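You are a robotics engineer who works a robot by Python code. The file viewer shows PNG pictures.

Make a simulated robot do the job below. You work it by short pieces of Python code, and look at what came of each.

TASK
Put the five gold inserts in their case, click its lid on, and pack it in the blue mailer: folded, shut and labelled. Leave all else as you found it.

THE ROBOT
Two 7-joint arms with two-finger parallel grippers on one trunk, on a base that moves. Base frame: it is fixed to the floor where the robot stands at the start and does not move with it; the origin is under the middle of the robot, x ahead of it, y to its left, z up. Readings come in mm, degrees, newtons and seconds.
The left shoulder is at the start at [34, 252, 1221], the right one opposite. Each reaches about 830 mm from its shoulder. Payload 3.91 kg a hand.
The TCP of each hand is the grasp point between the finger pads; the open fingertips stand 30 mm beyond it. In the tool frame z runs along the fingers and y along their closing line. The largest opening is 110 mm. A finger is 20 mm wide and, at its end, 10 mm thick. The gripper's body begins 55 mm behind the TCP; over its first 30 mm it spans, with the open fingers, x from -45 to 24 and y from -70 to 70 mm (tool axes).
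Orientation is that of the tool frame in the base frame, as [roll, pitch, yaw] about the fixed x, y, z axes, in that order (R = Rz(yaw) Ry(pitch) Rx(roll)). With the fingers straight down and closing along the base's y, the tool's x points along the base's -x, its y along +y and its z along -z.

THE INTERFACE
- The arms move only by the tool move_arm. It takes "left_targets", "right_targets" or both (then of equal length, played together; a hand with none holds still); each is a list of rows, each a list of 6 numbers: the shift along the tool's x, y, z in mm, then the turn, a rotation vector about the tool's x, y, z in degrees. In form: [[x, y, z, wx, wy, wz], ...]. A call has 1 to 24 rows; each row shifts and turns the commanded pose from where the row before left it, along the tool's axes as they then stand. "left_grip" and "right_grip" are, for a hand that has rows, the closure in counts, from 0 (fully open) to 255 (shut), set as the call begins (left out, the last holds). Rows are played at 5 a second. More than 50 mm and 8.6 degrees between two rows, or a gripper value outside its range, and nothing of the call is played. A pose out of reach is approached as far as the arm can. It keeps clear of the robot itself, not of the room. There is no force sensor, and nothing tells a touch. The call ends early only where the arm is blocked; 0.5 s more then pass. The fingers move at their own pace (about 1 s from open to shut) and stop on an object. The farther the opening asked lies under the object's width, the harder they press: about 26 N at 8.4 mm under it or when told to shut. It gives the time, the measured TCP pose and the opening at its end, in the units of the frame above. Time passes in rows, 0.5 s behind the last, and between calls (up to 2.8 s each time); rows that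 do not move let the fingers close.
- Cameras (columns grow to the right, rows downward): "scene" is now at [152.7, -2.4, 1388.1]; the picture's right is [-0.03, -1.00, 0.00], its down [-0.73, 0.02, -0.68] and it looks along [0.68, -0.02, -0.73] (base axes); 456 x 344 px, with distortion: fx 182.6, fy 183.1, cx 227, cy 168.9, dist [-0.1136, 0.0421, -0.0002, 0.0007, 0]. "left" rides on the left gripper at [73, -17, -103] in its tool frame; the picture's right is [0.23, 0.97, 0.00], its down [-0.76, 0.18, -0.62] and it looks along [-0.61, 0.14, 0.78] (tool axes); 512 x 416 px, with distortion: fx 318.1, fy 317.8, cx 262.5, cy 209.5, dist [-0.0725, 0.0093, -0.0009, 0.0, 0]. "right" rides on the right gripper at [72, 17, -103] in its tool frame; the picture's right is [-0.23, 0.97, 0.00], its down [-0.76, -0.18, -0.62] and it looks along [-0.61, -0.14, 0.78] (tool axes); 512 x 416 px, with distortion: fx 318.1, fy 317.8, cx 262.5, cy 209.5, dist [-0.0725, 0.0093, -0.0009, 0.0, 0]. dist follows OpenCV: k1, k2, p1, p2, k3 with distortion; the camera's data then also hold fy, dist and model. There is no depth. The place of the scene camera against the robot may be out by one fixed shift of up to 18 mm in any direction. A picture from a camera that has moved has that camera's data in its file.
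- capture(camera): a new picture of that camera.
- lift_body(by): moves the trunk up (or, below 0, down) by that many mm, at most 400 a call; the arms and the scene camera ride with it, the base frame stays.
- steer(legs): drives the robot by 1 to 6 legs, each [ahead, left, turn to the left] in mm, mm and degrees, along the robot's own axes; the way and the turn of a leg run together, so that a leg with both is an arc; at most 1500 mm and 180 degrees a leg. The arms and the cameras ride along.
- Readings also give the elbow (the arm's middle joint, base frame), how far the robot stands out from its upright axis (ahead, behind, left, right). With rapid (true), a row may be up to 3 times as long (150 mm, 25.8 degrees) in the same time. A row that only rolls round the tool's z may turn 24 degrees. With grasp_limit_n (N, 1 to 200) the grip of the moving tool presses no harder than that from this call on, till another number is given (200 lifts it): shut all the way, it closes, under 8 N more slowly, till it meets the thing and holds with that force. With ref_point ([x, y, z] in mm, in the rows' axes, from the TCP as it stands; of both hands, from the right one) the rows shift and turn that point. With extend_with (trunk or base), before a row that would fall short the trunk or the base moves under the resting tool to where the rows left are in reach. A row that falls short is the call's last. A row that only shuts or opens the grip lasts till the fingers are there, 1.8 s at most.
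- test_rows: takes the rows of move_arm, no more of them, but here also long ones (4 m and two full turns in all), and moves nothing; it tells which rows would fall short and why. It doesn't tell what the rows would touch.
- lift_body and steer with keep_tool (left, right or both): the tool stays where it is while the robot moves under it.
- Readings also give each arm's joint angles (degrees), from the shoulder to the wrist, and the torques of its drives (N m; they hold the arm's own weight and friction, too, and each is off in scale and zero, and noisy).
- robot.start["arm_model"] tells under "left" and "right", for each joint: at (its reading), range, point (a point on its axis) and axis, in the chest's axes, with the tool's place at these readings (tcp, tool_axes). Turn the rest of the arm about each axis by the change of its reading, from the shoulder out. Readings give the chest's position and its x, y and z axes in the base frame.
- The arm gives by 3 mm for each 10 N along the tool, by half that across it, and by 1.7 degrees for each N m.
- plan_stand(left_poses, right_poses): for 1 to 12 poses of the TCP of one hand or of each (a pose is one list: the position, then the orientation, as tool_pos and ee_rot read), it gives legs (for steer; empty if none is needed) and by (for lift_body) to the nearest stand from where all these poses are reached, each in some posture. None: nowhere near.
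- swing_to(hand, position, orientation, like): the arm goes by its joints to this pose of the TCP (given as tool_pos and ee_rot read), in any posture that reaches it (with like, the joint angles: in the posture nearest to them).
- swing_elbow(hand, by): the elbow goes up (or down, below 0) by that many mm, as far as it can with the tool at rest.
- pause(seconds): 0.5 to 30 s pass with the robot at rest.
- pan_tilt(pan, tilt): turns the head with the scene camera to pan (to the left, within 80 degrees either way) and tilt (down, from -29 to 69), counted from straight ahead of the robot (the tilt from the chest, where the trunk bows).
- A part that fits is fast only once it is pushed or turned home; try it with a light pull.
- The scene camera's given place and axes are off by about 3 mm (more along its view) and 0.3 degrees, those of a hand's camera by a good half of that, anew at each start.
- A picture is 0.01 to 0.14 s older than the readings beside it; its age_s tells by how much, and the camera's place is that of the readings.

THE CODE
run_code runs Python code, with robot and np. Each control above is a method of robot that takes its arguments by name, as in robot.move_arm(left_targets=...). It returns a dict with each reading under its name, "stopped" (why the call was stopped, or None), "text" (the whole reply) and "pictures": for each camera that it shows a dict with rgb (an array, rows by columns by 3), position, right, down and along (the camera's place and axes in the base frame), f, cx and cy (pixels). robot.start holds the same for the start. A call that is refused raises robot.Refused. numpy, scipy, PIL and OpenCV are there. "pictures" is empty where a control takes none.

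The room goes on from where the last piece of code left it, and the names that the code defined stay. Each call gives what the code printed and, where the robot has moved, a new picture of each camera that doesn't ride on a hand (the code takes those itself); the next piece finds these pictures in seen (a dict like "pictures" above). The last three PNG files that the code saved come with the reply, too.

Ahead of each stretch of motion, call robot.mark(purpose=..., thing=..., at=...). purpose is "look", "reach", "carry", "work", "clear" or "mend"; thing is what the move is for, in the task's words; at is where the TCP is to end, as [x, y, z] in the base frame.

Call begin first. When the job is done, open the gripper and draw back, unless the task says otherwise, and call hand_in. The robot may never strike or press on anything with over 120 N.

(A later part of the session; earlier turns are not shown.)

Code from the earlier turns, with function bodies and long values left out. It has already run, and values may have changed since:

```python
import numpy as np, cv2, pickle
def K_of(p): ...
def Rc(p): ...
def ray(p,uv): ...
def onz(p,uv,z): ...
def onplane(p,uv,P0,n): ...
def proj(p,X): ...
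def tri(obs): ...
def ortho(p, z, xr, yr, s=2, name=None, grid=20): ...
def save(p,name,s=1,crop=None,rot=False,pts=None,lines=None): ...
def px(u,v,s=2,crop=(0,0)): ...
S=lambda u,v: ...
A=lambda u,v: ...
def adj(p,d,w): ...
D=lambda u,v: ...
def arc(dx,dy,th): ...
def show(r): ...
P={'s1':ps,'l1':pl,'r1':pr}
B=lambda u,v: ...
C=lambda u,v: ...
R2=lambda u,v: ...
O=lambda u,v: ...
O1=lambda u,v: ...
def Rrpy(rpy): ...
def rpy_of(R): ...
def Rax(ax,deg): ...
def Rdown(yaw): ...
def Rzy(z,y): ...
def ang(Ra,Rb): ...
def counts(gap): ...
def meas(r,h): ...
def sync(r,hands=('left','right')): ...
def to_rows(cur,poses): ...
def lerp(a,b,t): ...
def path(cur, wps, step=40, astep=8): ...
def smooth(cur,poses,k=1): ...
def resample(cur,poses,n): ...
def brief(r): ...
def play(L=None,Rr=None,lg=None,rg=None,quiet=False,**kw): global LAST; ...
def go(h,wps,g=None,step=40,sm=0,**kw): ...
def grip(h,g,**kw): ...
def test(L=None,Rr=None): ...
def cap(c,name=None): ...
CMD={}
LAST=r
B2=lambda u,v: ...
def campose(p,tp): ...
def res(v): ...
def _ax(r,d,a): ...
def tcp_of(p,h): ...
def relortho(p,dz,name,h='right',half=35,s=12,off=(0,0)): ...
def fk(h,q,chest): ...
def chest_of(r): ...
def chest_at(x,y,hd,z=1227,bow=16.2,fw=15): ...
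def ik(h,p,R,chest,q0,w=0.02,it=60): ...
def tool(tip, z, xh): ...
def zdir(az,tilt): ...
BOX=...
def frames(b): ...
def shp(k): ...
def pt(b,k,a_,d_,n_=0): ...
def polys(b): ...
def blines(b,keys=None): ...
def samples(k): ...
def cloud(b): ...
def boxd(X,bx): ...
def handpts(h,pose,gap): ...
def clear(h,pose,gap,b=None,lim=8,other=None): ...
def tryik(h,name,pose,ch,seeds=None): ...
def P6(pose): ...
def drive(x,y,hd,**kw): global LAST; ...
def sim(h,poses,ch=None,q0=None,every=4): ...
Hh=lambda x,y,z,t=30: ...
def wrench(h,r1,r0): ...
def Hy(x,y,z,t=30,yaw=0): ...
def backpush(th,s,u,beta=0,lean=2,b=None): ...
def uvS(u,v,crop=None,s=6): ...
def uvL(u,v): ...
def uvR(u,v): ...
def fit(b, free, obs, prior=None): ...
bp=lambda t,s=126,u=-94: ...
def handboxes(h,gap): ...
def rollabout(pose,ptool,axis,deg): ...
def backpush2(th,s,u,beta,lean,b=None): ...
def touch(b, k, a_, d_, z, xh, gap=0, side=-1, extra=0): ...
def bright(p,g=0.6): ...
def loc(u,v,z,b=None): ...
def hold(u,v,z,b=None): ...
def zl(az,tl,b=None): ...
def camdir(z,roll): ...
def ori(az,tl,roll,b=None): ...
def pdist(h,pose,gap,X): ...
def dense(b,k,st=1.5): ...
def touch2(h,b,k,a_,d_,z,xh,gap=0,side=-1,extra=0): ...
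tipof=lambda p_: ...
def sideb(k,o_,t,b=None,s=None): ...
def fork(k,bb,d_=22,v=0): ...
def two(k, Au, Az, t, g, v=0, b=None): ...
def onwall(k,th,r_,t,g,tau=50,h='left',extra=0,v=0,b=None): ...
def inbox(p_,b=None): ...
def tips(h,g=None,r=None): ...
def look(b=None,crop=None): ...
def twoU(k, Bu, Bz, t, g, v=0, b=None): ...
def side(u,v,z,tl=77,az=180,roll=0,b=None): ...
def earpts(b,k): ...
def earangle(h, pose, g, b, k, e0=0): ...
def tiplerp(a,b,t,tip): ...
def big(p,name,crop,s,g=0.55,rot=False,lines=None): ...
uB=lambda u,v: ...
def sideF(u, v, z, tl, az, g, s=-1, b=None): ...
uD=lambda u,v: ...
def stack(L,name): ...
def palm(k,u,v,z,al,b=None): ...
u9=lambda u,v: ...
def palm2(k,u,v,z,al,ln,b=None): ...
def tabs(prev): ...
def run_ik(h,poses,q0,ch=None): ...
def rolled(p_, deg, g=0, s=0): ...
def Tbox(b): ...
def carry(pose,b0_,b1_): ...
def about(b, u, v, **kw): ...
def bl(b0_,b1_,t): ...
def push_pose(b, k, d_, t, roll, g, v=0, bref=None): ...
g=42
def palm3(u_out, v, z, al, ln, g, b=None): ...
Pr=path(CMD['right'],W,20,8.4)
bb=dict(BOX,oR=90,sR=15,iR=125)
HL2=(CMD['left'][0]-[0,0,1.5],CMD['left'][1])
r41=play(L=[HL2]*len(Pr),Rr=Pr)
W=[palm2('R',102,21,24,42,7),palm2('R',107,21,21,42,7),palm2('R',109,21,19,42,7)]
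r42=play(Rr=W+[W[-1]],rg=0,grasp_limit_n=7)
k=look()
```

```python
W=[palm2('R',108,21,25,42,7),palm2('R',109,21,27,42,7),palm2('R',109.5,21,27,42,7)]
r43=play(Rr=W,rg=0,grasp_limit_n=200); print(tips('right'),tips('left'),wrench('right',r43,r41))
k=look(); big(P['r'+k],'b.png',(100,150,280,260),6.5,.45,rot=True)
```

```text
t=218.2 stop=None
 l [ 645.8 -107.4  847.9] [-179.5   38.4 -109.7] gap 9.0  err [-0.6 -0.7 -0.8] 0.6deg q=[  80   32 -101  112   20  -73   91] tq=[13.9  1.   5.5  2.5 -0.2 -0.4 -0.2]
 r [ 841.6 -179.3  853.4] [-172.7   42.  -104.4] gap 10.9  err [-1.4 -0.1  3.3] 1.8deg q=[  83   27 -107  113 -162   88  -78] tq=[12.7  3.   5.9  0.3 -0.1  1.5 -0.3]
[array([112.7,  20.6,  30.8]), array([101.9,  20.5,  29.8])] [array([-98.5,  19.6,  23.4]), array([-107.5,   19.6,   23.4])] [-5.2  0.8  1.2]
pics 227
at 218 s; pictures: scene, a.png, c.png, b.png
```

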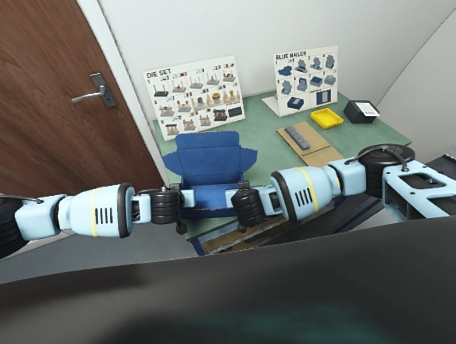

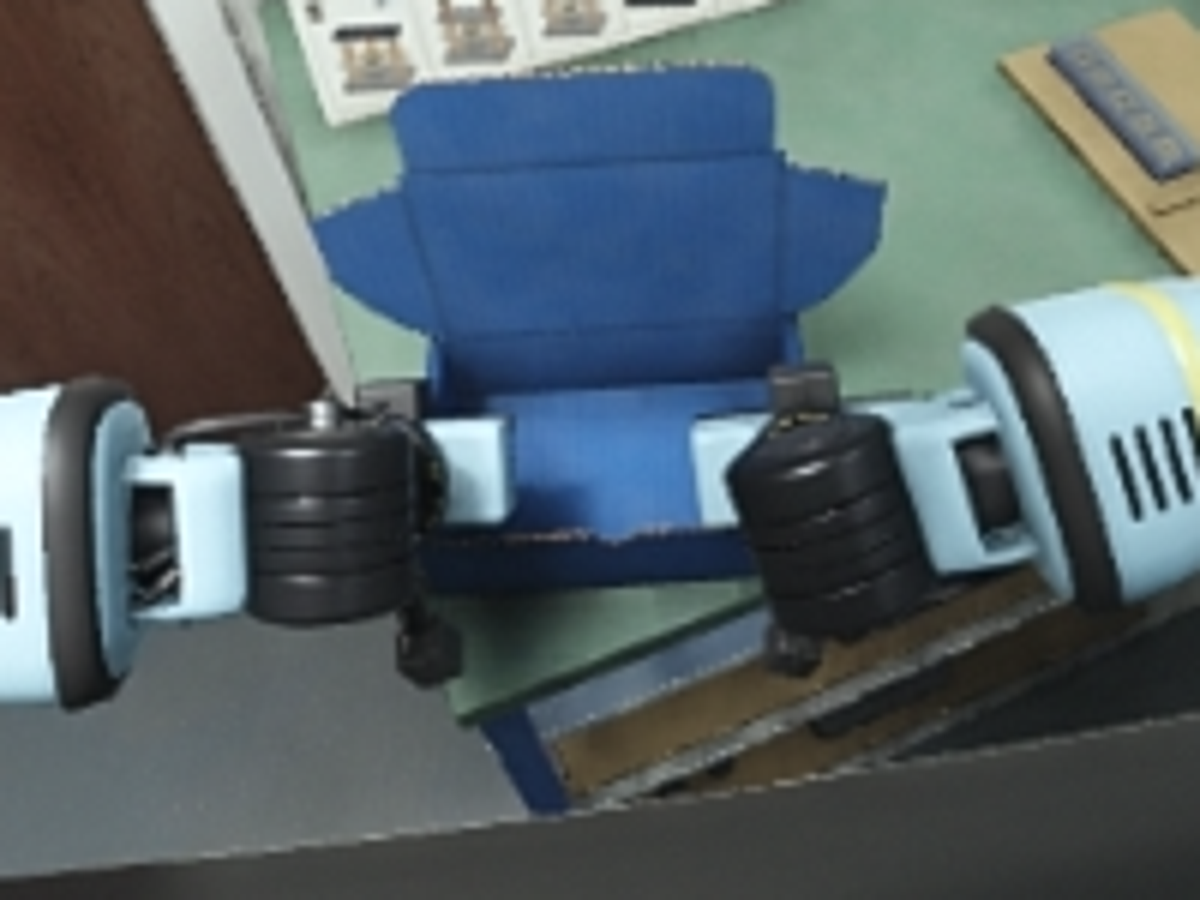

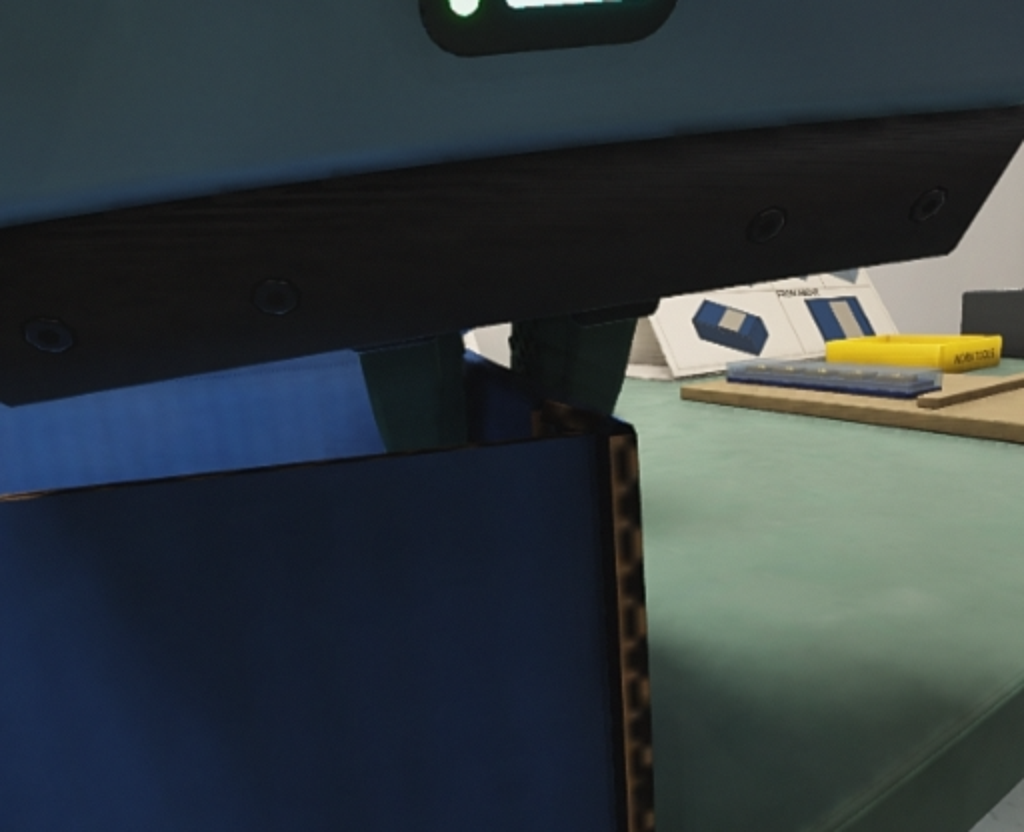

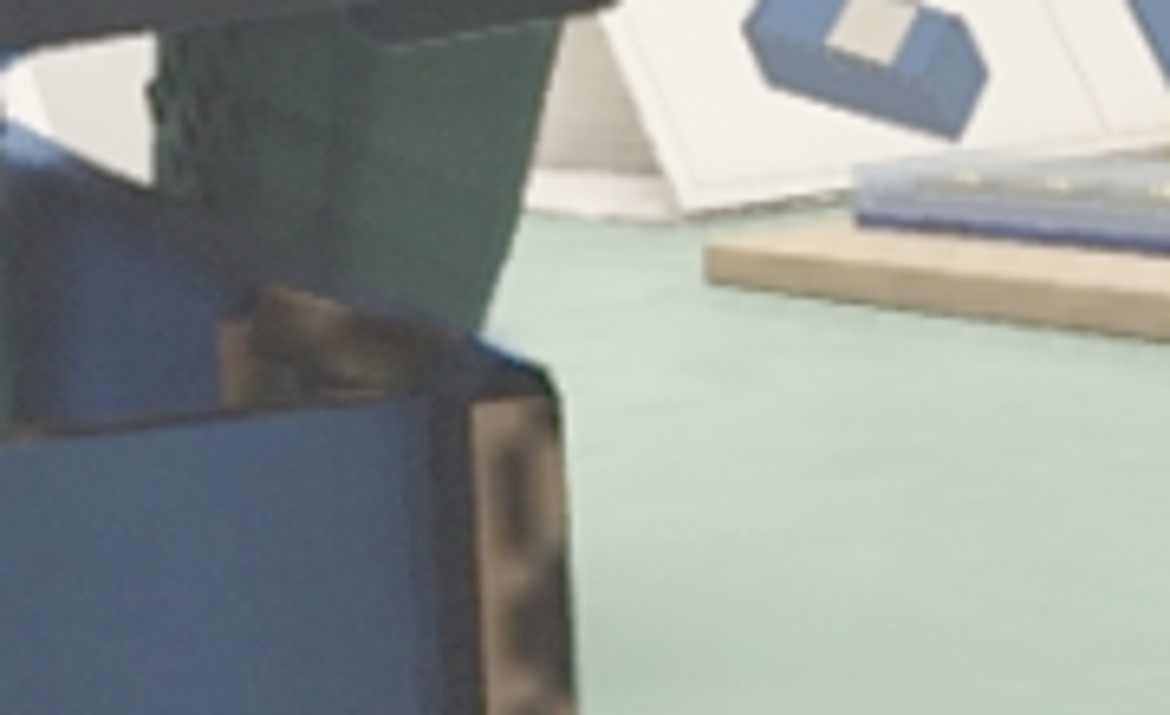

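```python
play(Rr=[palm2('R',109.3,21,25,42,7)],rg=0,grasp_limit_n=5,quiet=True)
W=[palm2('R',109.3,21,17,42,7),palm2('R',109.3,21,11,42,7),palm2('R',109.3,21,6,42,7),palm2('R',109.3,21,2,42,7)]
robot.mark(purpose='work',thing='right inner wall of the blue mailer',at=[float(x) for x in W[-1][0]])
r44=play(Rr=W); print(tips('right'),tips('left'),wrench('right',r44,r41))
k=look(); big(P['r'+k],'b.png',(160,190,340,300),6.5,.45,rot=True)
```

```text
t=220.6 stop=None
 l [ 645.7 -106.6  847.1] [ 179.8   38.3 -109.9] gap 9.0  err [-0.7  0.1 -1.6] 0.4deg q=[  80   32 -101  111   20  -74   91] tq=[14.  -1.2  5.3  4.   0.3 -0.1 -0.3]
 r [ 843.7 -179.1  838.7] [-171.5   40.3 -104. ] gap 14.6  err [ 0.9  0.1 13.6] 1.5deg q=[  84   25 -111  110 -160   85  -76] tq=[ 3.9  1.4 -0.2 -1.   1.6 -1.3 -0.1]
[array([117. ,  20.9,  15.9]), array([102.5,  20.8,  14.2])] [array([-99.1,  20.3,  22.5]), array([-108.1,   20.3,   22.6])] [ 0.1 -6.5 25.3]
pics 230
at 221 s; pictures: scene, a.png, c.png, b.png
```

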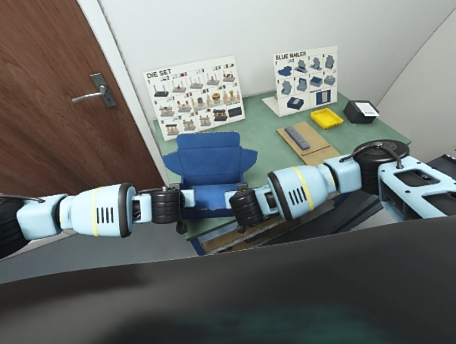

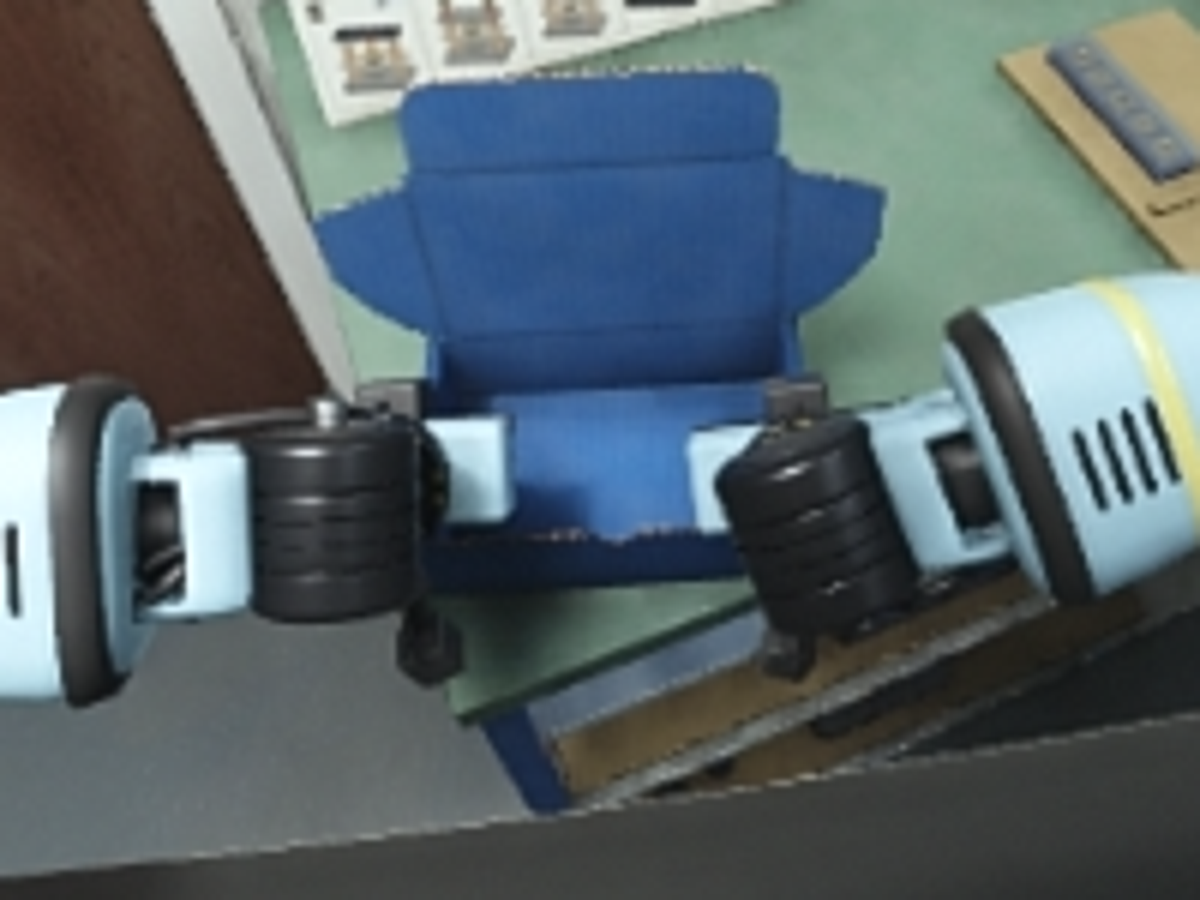

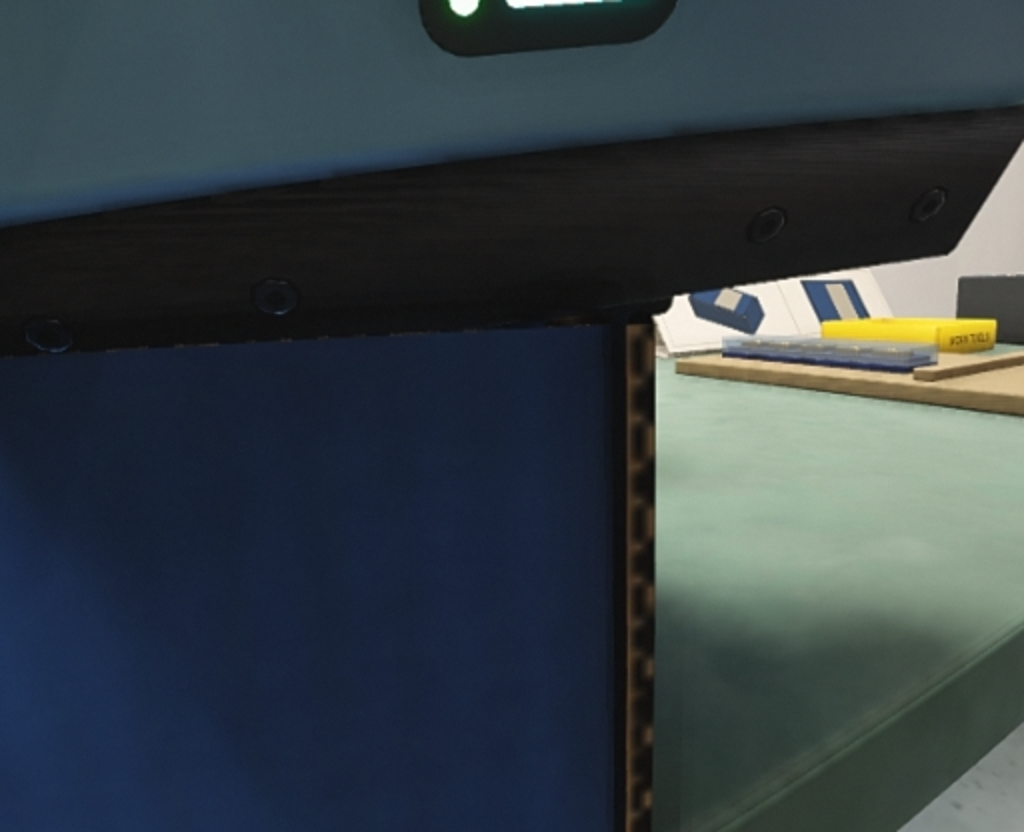

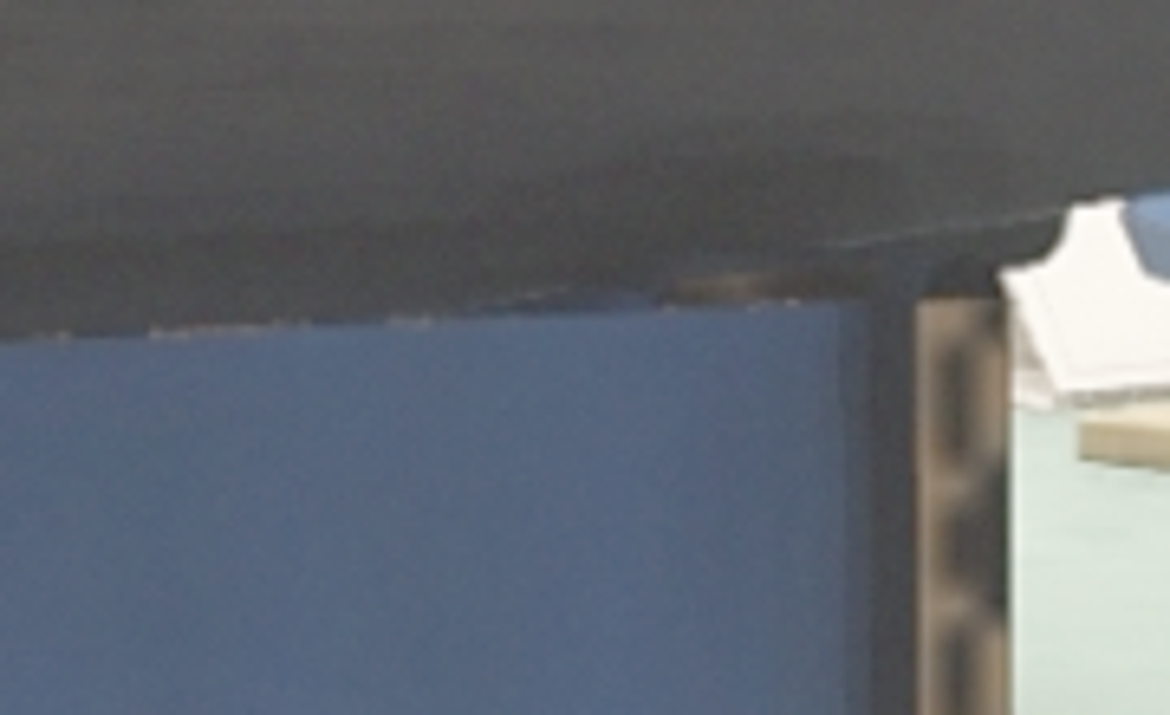

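```python
W=[palm2('R',108,21,14,42,6),palm2('R',103,16,28,35,0),palm2('R',99,6,45,20,-6),palm2('R',98,0,62,8,-8)]
Pr=path(CMD['right'],W,25,8.4)
robot.mark(purpose='clear',thing='right wall of the blue mailer',at=[float(x) for x in Pr[-1][0]])
r45=play(Rr=Pr,rg=40,grasp_limit_n=200); print(tips('right'))
BOX.update(oR=90,sR=90,iR=90,earFR=90,earBR=90); BOX['x']+=1
k=look(); big(P['r'+k],'b.png',(130,0,350,230),4.5,.5,rot=True)
```

```text
t=222.6 stop=None
 l [ 646.4 -107.   846.7] [ 179.8   38.1 -110.2] gap 9.0  err [ 0.  -0.3 -2. ] 0.2deg q=[  80   32 -101  112   20  -74   91] tq=[14.3 -1.4  6.9  3.1 -0.5  0.1 -0.1]
 r [ 838.7 -180.8  893.8] [ 172.     7.9 -111.1] gap 40.5  err [1.8 1.6 1.4] 0.1deg q=[  91   34  -96  108 -114   71  -96] tq=[14.8  0.3  8.5  1.   0.  -0.2 -0.1]
[array([119.2,   2.1,  60.6]), array([79.1,  2.1, 66.2])]
pics 233
at 223 s; pictures: scene, a.png, c.png, b.png
```

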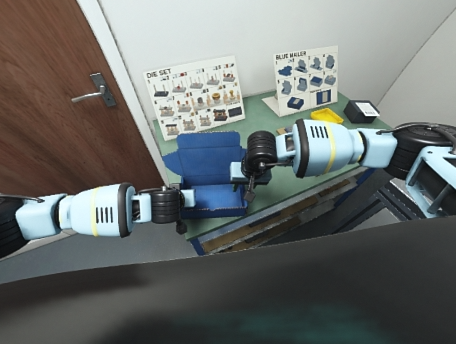

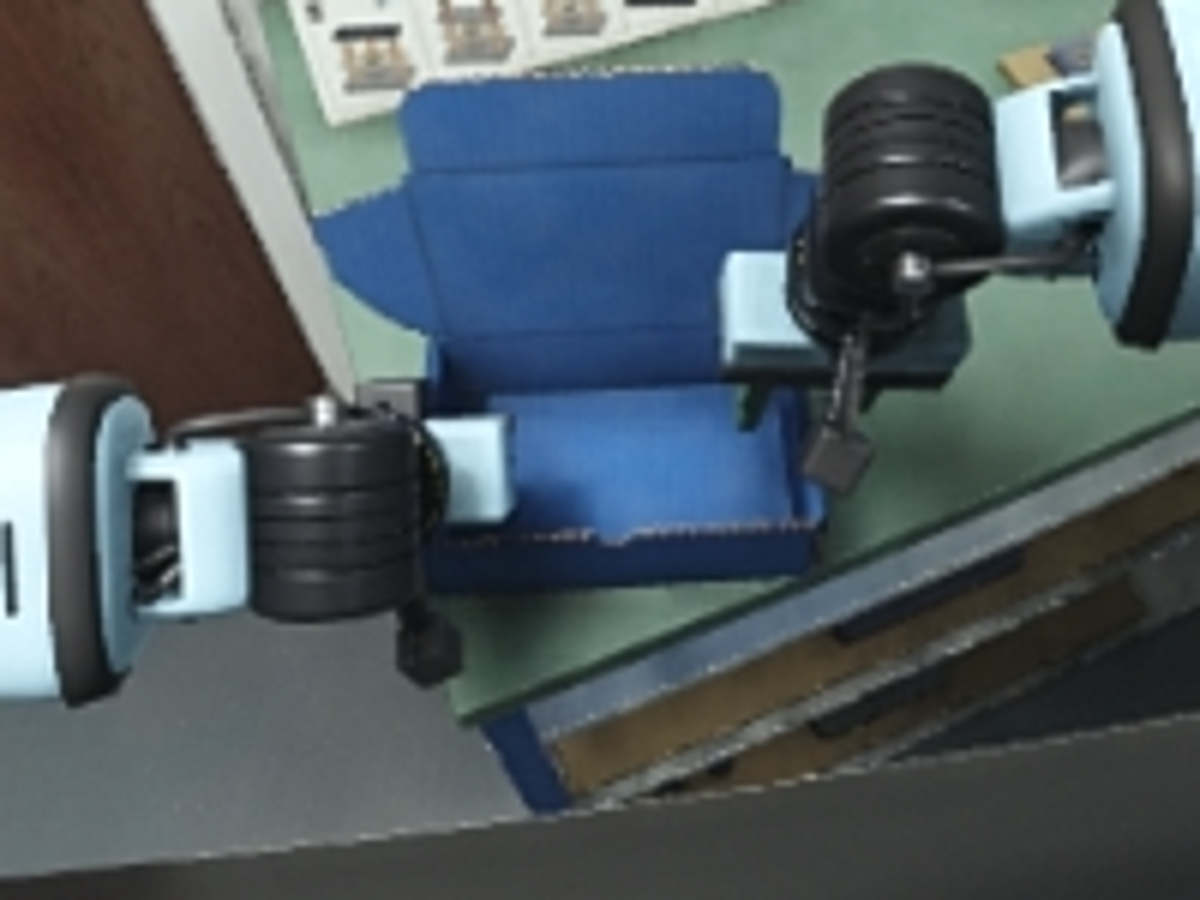

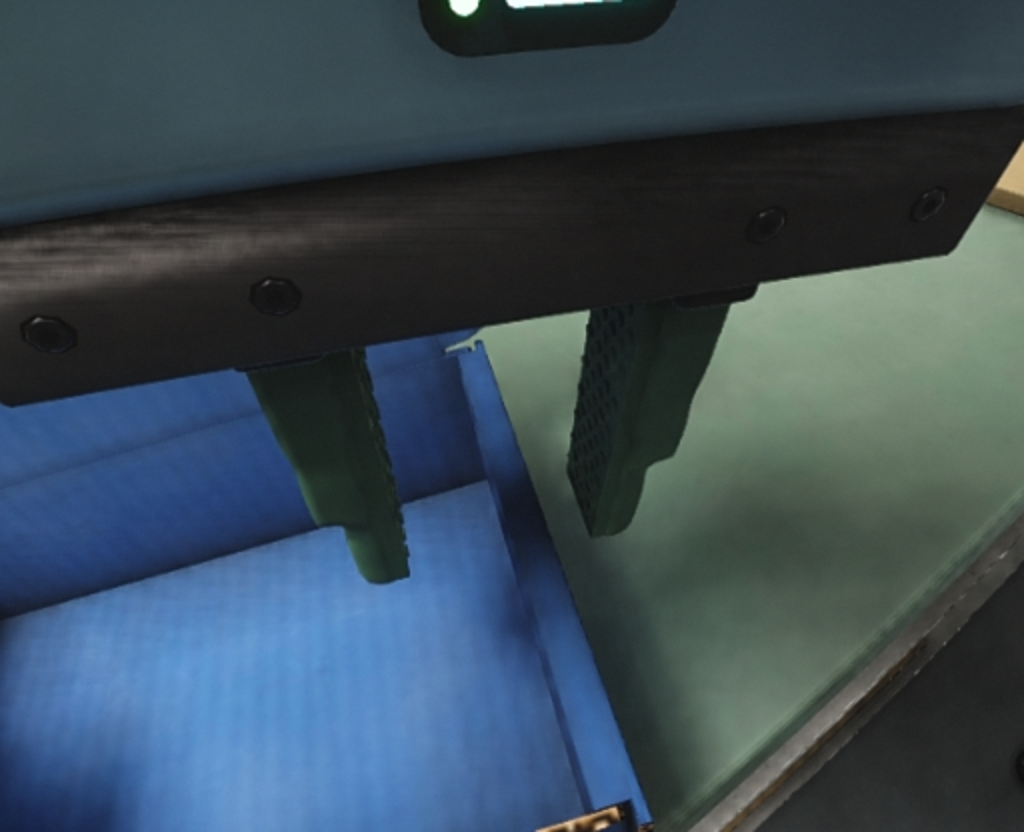

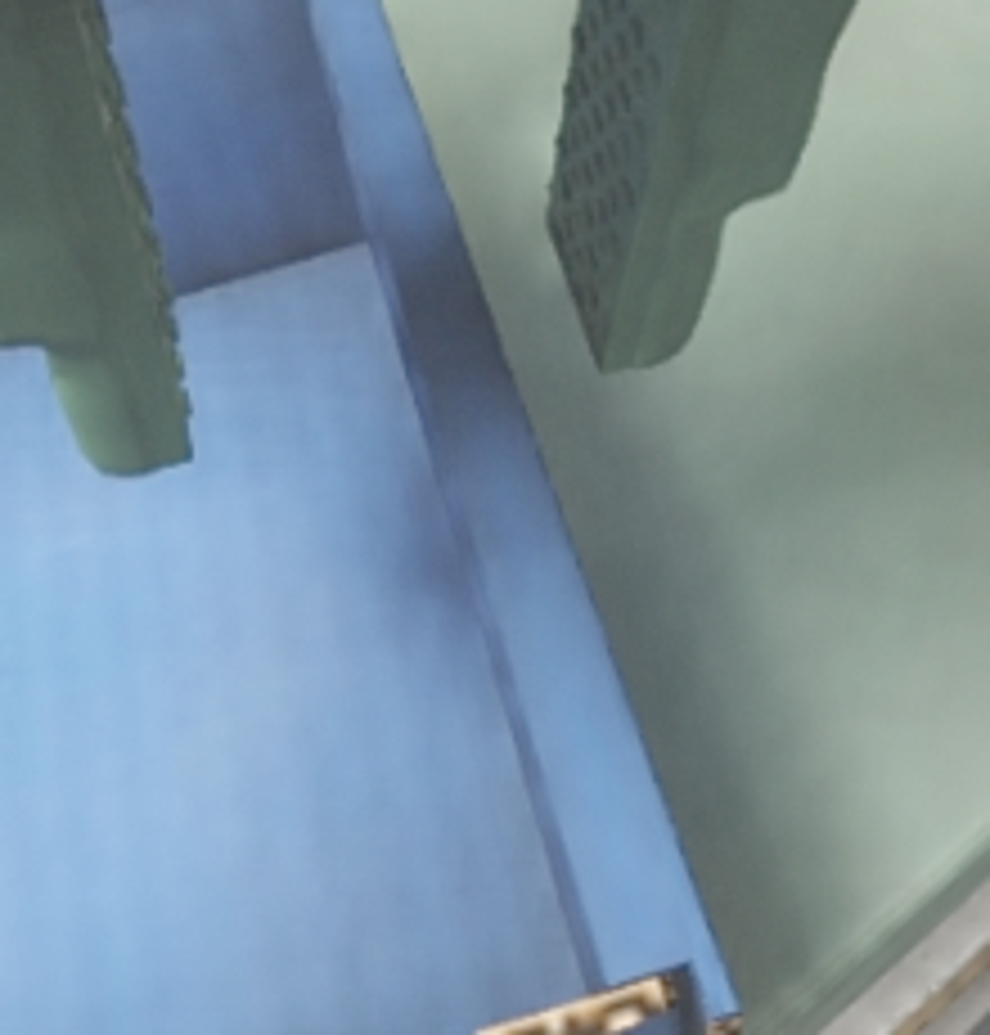

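```python
import subprocess
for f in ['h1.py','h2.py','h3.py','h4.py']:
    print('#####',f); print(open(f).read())
k=look(); print(k)
```

```text
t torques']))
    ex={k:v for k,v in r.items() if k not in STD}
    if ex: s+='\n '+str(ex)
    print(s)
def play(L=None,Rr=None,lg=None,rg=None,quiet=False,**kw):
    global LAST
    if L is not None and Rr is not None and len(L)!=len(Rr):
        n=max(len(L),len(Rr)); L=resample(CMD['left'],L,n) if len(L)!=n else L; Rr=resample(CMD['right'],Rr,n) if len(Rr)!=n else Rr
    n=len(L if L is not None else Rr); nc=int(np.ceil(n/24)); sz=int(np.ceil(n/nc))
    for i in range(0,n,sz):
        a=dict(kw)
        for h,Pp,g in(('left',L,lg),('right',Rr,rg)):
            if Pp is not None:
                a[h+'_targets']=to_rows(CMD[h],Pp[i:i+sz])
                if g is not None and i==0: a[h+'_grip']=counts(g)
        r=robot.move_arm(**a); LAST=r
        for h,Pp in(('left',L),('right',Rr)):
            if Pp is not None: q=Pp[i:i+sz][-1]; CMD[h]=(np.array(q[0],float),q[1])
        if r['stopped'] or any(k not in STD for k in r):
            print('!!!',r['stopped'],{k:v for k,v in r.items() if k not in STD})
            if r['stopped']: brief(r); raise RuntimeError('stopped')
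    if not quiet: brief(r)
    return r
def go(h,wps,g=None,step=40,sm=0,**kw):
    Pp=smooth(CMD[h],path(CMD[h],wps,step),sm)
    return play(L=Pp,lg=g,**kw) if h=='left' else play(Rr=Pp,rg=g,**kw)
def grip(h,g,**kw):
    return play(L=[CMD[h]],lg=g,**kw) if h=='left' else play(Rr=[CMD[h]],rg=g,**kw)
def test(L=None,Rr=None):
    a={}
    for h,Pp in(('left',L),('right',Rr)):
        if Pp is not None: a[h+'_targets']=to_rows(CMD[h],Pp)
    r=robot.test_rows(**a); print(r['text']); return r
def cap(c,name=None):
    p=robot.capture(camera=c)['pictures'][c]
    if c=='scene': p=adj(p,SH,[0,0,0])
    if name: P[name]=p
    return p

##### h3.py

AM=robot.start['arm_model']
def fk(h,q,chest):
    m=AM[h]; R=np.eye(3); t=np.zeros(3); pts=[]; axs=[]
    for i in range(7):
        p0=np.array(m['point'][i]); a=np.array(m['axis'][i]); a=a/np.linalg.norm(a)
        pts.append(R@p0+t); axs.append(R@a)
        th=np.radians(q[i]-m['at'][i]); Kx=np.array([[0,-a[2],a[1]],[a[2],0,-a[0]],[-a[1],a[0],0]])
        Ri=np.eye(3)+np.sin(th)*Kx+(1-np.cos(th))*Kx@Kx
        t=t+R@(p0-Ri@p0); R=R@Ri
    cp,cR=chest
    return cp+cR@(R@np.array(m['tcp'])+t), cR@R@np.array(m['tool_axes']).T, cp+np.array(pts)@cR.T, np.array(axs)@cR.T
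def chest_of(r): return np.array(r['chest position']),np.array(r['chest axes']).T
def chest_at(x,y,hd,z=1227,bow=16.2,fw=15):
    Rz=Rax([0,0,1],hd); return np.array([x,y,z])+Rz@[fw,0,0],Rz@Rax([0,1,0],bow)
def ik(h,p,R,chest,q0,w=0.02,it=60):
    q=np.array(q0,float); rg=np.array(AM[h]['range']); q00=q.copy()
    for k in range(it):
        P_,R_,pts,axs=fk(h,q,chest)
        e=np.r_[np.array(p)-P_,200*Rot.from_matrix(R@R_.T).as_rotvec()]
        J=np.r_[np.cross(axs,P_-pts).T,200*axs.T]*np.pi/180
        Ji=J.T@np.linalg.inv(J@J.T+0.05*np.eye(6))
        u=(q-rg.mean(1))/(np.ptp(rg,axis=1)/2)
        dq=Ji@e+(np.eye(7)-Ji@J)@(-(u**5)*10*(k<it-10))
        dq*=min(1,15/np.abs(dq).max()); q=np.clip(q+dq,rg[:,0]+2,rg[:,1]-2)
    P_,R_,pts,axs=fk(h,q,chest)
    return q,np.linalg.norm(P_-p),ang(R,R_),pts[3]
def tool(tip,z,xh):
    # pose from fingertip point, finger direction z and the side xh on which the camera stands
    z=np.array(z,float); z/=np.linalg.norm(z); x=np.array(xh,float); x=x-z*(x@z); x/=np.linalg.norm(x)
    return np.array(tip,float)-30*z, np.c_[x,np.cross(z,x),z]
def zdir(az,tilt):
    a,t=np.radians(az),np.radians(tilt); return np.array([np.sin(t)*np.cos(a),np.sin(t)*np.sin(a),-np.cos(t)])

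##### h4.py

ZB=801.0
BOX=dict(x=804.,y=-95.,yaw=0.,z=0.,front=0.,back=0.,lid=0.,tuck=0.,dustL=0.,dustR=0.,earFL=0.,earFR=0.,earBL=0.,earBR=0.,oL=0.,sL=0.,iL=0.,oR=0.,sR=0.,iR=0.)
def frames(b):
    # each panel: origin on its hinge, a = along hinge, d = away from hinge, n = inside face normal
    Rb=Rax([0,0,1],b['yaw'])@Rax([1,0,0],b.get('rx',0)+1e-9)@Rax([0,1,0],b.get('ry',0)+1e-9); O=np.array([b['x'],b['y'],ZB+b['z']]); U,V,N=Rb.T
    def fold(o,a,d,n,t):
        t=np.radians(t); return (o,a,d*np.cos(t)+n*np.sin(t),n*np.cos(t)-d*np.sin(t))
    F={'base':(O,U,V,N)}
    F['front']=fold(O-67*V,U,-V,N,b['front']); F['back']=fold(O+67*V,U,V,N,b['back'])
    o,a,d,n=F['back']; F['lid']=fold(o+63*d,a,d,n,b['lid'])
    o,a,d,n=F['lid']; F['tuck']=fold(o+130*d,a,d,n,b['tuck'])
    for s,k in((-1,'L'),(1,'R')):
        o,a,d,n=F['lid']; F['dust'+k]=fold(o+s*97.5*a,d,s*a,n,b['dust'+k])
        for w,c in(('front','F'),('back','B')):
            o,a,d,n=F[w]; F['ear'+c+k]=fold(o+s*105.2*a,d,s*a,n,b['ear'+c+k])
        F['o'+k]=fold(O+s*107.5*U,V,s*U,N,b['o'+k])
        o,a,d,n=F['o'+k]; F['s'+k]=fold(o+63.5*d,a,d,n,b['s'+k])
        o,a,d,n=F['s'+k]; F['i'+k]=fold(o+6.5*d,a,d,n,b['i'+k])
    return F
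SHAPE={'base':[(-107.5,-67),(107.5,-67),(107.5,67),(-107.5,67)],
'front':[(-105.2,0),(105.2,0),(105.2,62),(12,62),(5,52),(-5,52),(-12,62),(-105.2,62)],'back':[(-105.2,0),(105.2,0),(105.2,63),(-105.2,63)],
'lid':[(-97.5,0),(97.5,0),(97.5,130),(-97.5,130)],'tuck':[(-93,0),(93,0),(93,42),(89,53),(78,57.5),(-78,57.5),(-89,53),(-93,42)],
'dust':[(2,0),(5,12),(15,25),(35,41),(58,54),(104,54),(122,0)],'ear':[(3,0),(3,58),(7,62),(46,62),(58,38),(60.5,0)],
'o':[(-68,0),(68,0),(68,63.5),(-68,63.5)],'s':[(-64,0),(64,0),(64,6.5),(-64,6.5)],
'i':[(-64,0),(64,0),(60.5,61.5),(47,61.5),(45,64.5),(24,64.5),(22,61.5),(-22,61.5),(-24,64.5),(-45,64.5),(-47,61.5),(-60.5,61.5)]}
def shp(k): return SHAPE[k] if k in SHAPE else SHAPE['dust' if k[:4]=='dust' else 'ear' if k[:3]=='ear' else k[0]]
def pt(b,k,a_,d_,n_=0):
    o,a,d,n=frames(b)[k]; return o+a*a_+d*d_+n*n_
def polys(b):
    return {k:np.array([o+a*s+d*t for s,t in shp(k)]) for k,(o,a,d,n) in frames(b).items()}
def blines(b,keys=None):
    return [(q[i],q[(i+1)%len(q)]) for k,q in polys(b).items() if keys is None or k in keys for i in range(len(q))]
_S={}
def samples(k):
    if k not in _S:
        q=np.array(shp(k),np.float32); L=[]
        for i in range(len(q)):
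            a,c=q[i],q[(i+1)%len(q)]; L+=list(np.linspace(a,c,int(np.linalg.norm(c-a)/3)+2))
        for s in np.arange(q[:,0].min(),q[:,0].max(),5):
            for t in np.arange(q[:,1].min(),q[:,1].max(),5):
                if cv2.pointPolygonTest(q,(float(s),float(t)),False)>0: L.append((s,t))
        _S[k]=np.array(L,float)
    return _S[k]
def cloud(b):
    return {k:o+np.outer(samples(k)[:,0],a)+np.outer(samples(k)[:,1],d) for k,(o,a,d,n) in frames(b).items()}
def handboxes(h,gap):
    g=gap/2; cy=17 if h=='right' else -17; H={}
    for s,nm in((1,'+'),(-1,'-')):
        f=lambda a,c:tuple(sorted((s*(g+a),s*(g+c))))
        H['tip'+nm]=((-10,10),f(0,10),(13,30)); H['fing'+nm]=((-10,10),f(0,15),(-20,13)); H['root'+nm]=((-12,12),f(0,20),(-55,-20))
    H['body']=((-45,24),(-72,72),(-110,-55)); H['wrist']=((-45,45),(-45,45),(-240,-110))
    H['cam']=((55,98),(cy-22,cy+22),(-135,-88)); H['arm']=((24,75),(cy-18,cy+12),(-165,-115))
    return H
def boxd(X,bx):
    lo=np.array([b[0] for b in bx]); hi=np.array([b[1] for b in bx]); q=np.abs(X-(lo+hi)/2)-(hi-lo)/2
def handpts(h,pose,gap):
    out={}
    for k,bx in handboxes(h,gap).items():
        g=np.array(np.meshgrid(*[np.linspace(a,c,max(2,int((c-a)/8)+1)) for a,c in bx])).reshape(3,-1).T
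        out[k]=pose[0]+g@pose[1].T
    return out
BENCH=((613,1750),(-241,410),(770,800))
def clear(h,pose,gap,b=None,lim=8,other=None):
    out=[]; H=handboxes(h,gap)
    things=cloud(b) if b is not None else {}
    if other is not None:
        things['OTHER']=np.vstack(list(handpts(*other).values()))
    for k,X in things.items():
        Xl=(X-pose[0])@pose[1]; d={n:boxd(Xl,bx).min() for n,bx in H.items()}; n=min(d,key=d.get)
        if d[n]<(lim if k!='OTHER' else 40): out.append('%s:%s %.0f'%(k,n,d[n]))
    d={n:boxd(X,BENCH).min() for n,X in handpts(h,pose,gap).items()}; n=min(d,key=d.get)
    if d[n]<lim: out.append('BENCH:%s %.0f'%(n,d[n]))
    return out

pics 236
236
at 223 s; pictures: a.png, b.png, c.png
```

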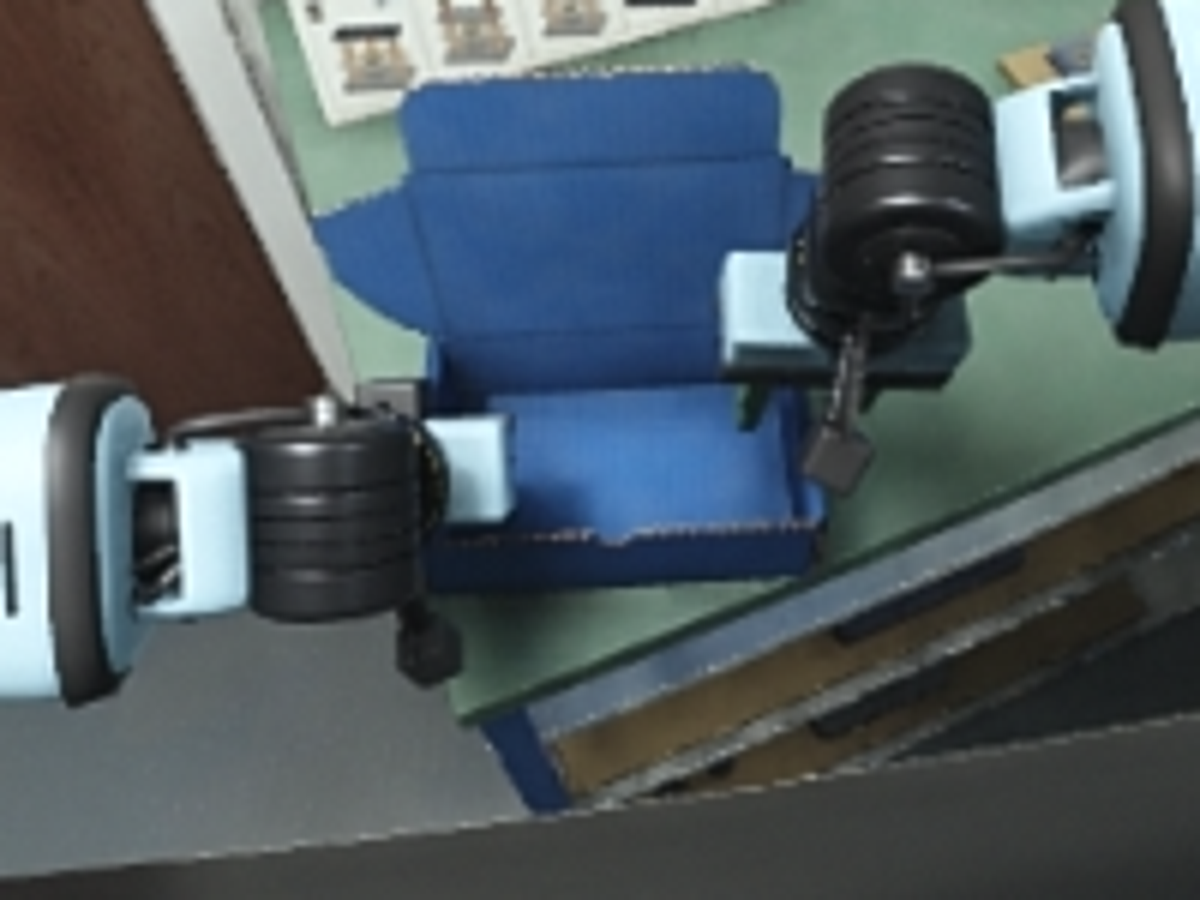

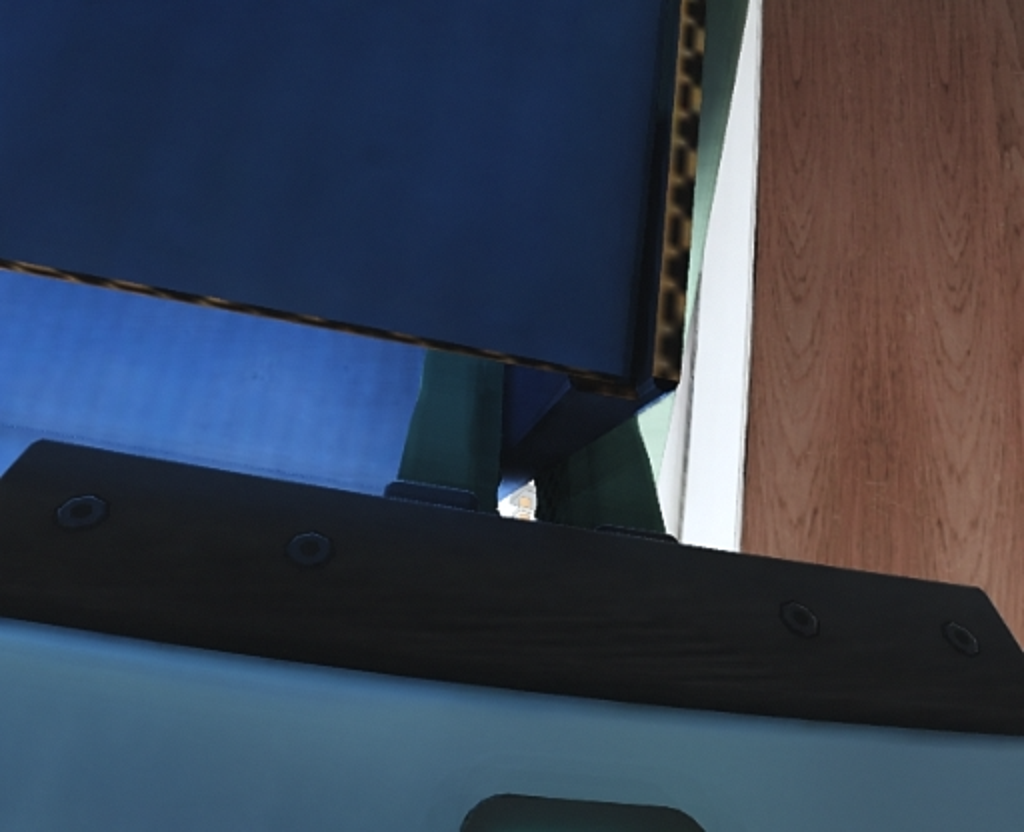

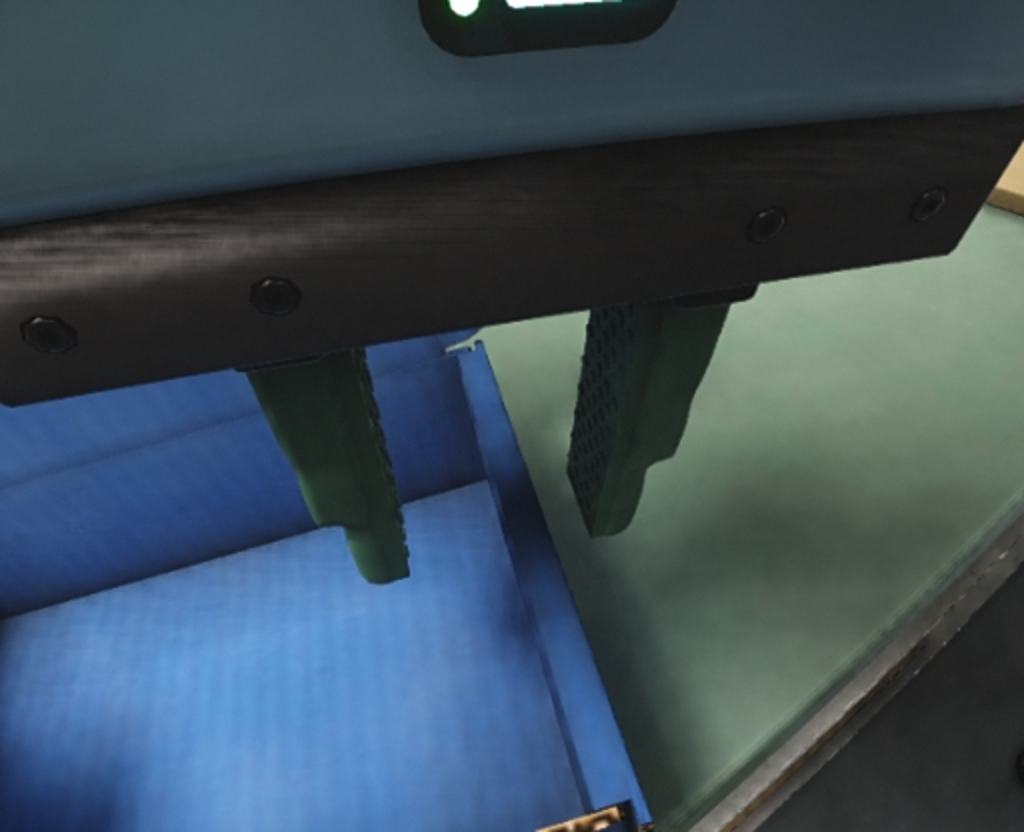

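```python
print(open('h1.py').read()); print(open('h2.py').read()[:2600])
big(P['s236'],'a.png',(0,0,456,344),3)
print(sorted(P.keys())[:60])
```

```text

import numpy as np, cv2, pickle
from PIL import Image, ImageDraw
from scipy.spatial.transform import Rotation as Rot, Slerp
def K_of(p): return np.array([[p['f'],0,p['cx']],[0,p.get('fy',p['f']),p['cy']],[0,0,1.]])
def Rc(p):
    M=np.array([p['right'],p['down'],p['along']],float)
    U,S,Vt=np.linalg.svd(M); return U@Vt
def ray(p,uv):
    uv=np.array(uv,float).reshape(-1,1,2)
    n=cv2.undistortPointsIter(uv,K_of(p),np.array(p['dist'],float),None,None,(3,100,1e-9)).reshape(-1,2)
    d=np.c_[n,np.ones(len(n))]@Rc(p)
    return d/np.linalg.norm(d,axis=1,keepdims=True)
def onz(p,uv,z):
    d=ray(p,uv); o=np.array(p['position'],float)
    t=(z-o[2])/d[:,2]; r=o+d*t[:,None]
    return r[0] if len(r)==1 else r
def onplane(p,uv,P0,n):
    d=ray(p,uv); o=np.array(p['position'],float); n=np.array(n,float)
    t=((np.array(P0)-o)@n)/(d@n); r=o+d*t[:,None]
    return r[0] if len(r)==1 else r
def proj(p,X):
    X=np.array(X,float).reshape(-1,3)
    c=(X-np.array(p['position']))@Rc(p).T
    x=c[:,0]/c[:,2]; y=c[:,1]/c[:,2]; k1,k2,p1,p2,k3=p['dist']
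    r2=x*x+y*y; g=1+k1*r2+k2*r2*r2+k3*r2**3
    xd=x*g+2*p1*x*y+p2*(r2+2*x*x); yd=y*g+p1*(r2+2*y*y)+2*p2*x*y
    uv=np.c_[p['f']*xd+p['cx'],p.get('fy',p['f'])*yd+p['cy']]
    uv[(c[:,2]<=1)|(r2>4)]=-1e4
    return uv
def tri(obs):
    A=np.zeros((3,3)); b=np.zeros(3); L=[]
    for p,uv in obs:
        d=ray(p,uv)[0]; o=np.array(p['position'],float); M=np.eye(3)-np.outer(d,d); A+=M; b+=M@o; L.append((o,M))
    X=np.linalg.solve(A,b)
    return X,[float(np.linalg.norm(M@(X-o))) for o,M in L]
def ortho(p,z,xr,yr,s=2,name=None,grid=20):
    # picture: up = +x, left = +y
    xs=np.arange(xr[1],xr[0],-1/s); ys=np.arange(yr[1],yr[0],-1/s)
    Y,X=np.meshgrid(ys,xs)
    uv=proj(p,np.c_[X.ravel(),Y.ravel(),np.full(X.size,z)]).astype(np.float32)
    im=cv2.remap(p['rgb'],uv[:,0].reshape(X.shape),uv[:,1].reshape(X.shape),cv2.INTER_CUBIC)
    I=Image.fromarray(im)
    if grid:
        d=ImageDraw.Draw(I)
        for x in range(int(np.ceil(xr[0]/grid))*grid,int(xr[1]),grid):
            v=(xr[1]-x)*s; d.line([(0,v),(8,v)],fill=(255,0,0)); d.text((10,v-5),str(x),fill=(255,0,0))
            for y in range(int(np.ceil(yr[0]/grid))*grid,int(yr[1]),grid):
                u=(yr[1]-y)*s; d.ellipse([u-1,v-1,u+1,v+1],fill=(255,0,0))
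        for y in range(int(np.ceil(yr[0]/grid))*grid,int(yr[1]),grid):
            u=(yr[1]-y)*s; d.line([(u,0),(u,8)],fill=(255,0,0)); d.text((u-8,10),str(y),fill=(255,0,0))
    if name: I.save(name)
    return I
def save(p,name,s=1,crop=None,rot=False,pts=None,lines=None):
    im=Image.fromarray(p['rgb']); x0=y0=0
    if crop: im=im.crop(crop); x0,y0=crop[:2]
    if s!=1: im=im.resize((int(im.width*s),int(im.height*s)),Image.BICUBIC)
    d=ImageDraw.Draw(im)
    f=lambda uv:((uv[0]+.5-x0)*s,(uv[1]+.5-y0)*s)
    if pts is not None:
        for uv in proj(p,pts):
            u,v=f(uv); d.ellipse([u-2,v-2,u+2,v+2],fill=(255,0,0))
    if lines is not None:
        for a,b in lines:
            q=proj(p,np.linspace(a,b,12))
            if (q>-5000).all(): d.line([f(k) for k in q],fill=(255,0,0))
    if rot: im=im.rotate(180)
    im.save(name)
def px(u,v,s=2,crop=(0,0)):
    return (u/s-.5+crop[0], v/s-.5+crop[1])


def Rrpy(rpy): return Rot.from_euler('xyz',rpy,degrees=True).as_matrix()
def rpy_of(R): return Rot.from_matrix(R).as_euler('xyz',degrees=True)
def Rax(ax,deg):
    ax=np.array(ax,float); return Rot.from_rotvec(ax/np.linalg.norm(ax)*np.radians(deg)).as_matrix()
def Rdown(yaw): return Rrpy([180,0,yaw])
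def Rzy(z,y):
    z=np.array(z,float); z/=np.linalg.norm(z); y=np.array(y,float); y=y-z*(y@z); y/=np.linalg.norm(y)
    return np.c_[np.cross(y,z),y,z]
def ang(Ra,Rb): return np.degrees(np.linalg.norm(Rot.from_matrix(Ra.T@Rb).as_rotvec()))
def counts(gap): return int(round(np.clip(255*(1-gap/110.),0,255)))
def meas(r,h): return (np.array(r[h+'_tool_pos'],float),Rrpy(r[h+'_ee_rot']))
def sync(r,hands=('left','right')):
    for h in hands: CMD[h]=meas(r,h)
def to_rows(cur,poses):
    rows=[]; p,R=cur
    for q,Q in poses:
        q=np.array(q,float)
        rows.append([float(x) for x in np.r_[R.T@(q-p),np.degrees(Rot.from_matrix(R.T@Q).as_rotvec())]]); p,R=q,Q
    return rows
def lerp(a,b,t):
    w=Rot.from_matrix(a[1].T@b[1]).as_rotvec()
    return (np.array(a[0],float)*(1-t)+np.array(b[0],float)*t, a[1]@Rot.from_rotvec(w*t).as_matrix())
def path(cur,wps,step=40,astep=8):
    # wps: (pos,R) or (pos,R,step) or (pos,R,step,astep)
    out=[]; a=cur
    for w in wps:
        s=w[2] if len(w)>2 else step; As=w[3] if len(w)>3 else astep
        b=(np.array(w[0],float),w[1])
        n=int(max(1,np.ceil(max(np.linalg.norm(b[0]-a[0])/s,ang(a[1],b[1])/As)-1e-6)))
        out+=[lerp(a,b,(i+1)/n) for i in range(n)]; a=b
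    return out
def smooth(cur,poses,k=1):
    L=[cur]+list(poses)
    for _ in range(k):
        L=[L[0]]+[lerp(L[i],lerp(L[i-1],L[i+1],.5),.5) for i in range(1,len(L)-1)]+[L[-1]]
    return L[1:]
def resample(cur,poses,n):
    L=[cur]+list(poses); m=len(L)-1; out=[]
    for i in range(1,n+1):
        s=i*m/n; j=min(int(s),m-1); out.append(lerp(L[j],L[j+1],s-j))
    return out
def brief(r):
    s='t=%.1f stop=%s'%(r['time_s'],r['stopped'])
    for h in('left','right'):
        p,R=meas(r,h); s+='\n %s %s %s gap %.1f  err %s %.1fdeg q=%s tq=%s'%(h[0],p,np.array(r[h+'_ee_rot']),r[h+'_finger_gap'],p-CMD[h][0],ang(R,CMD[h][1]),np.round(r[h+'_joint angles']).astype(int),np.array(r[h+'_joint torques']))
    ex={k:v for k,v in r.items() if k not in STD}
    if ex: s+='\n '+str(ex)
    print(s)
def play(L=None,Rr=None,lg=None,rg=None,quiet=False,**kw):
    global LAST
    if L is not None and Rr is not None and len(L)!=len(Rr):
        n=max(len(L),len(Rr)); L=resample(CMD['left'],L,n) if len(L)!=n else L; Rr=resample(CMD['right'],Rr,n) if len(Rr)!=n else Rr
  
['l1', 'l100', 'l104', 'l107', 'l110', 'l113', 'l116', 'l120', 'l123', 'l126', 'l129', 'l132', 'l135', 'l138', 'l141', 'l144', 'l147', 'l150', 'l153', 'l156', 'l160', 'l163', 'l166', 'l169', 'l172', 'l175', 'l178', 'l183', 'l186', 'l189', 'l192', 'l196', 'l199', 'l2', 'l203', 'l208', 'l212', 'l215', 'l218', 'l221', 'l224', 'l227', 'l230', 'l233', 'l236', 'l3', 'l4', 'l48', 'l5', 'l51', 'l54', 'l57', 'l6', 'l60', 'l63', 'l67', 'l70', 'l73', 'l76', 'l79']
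at 223 s; pictures: a.png
```

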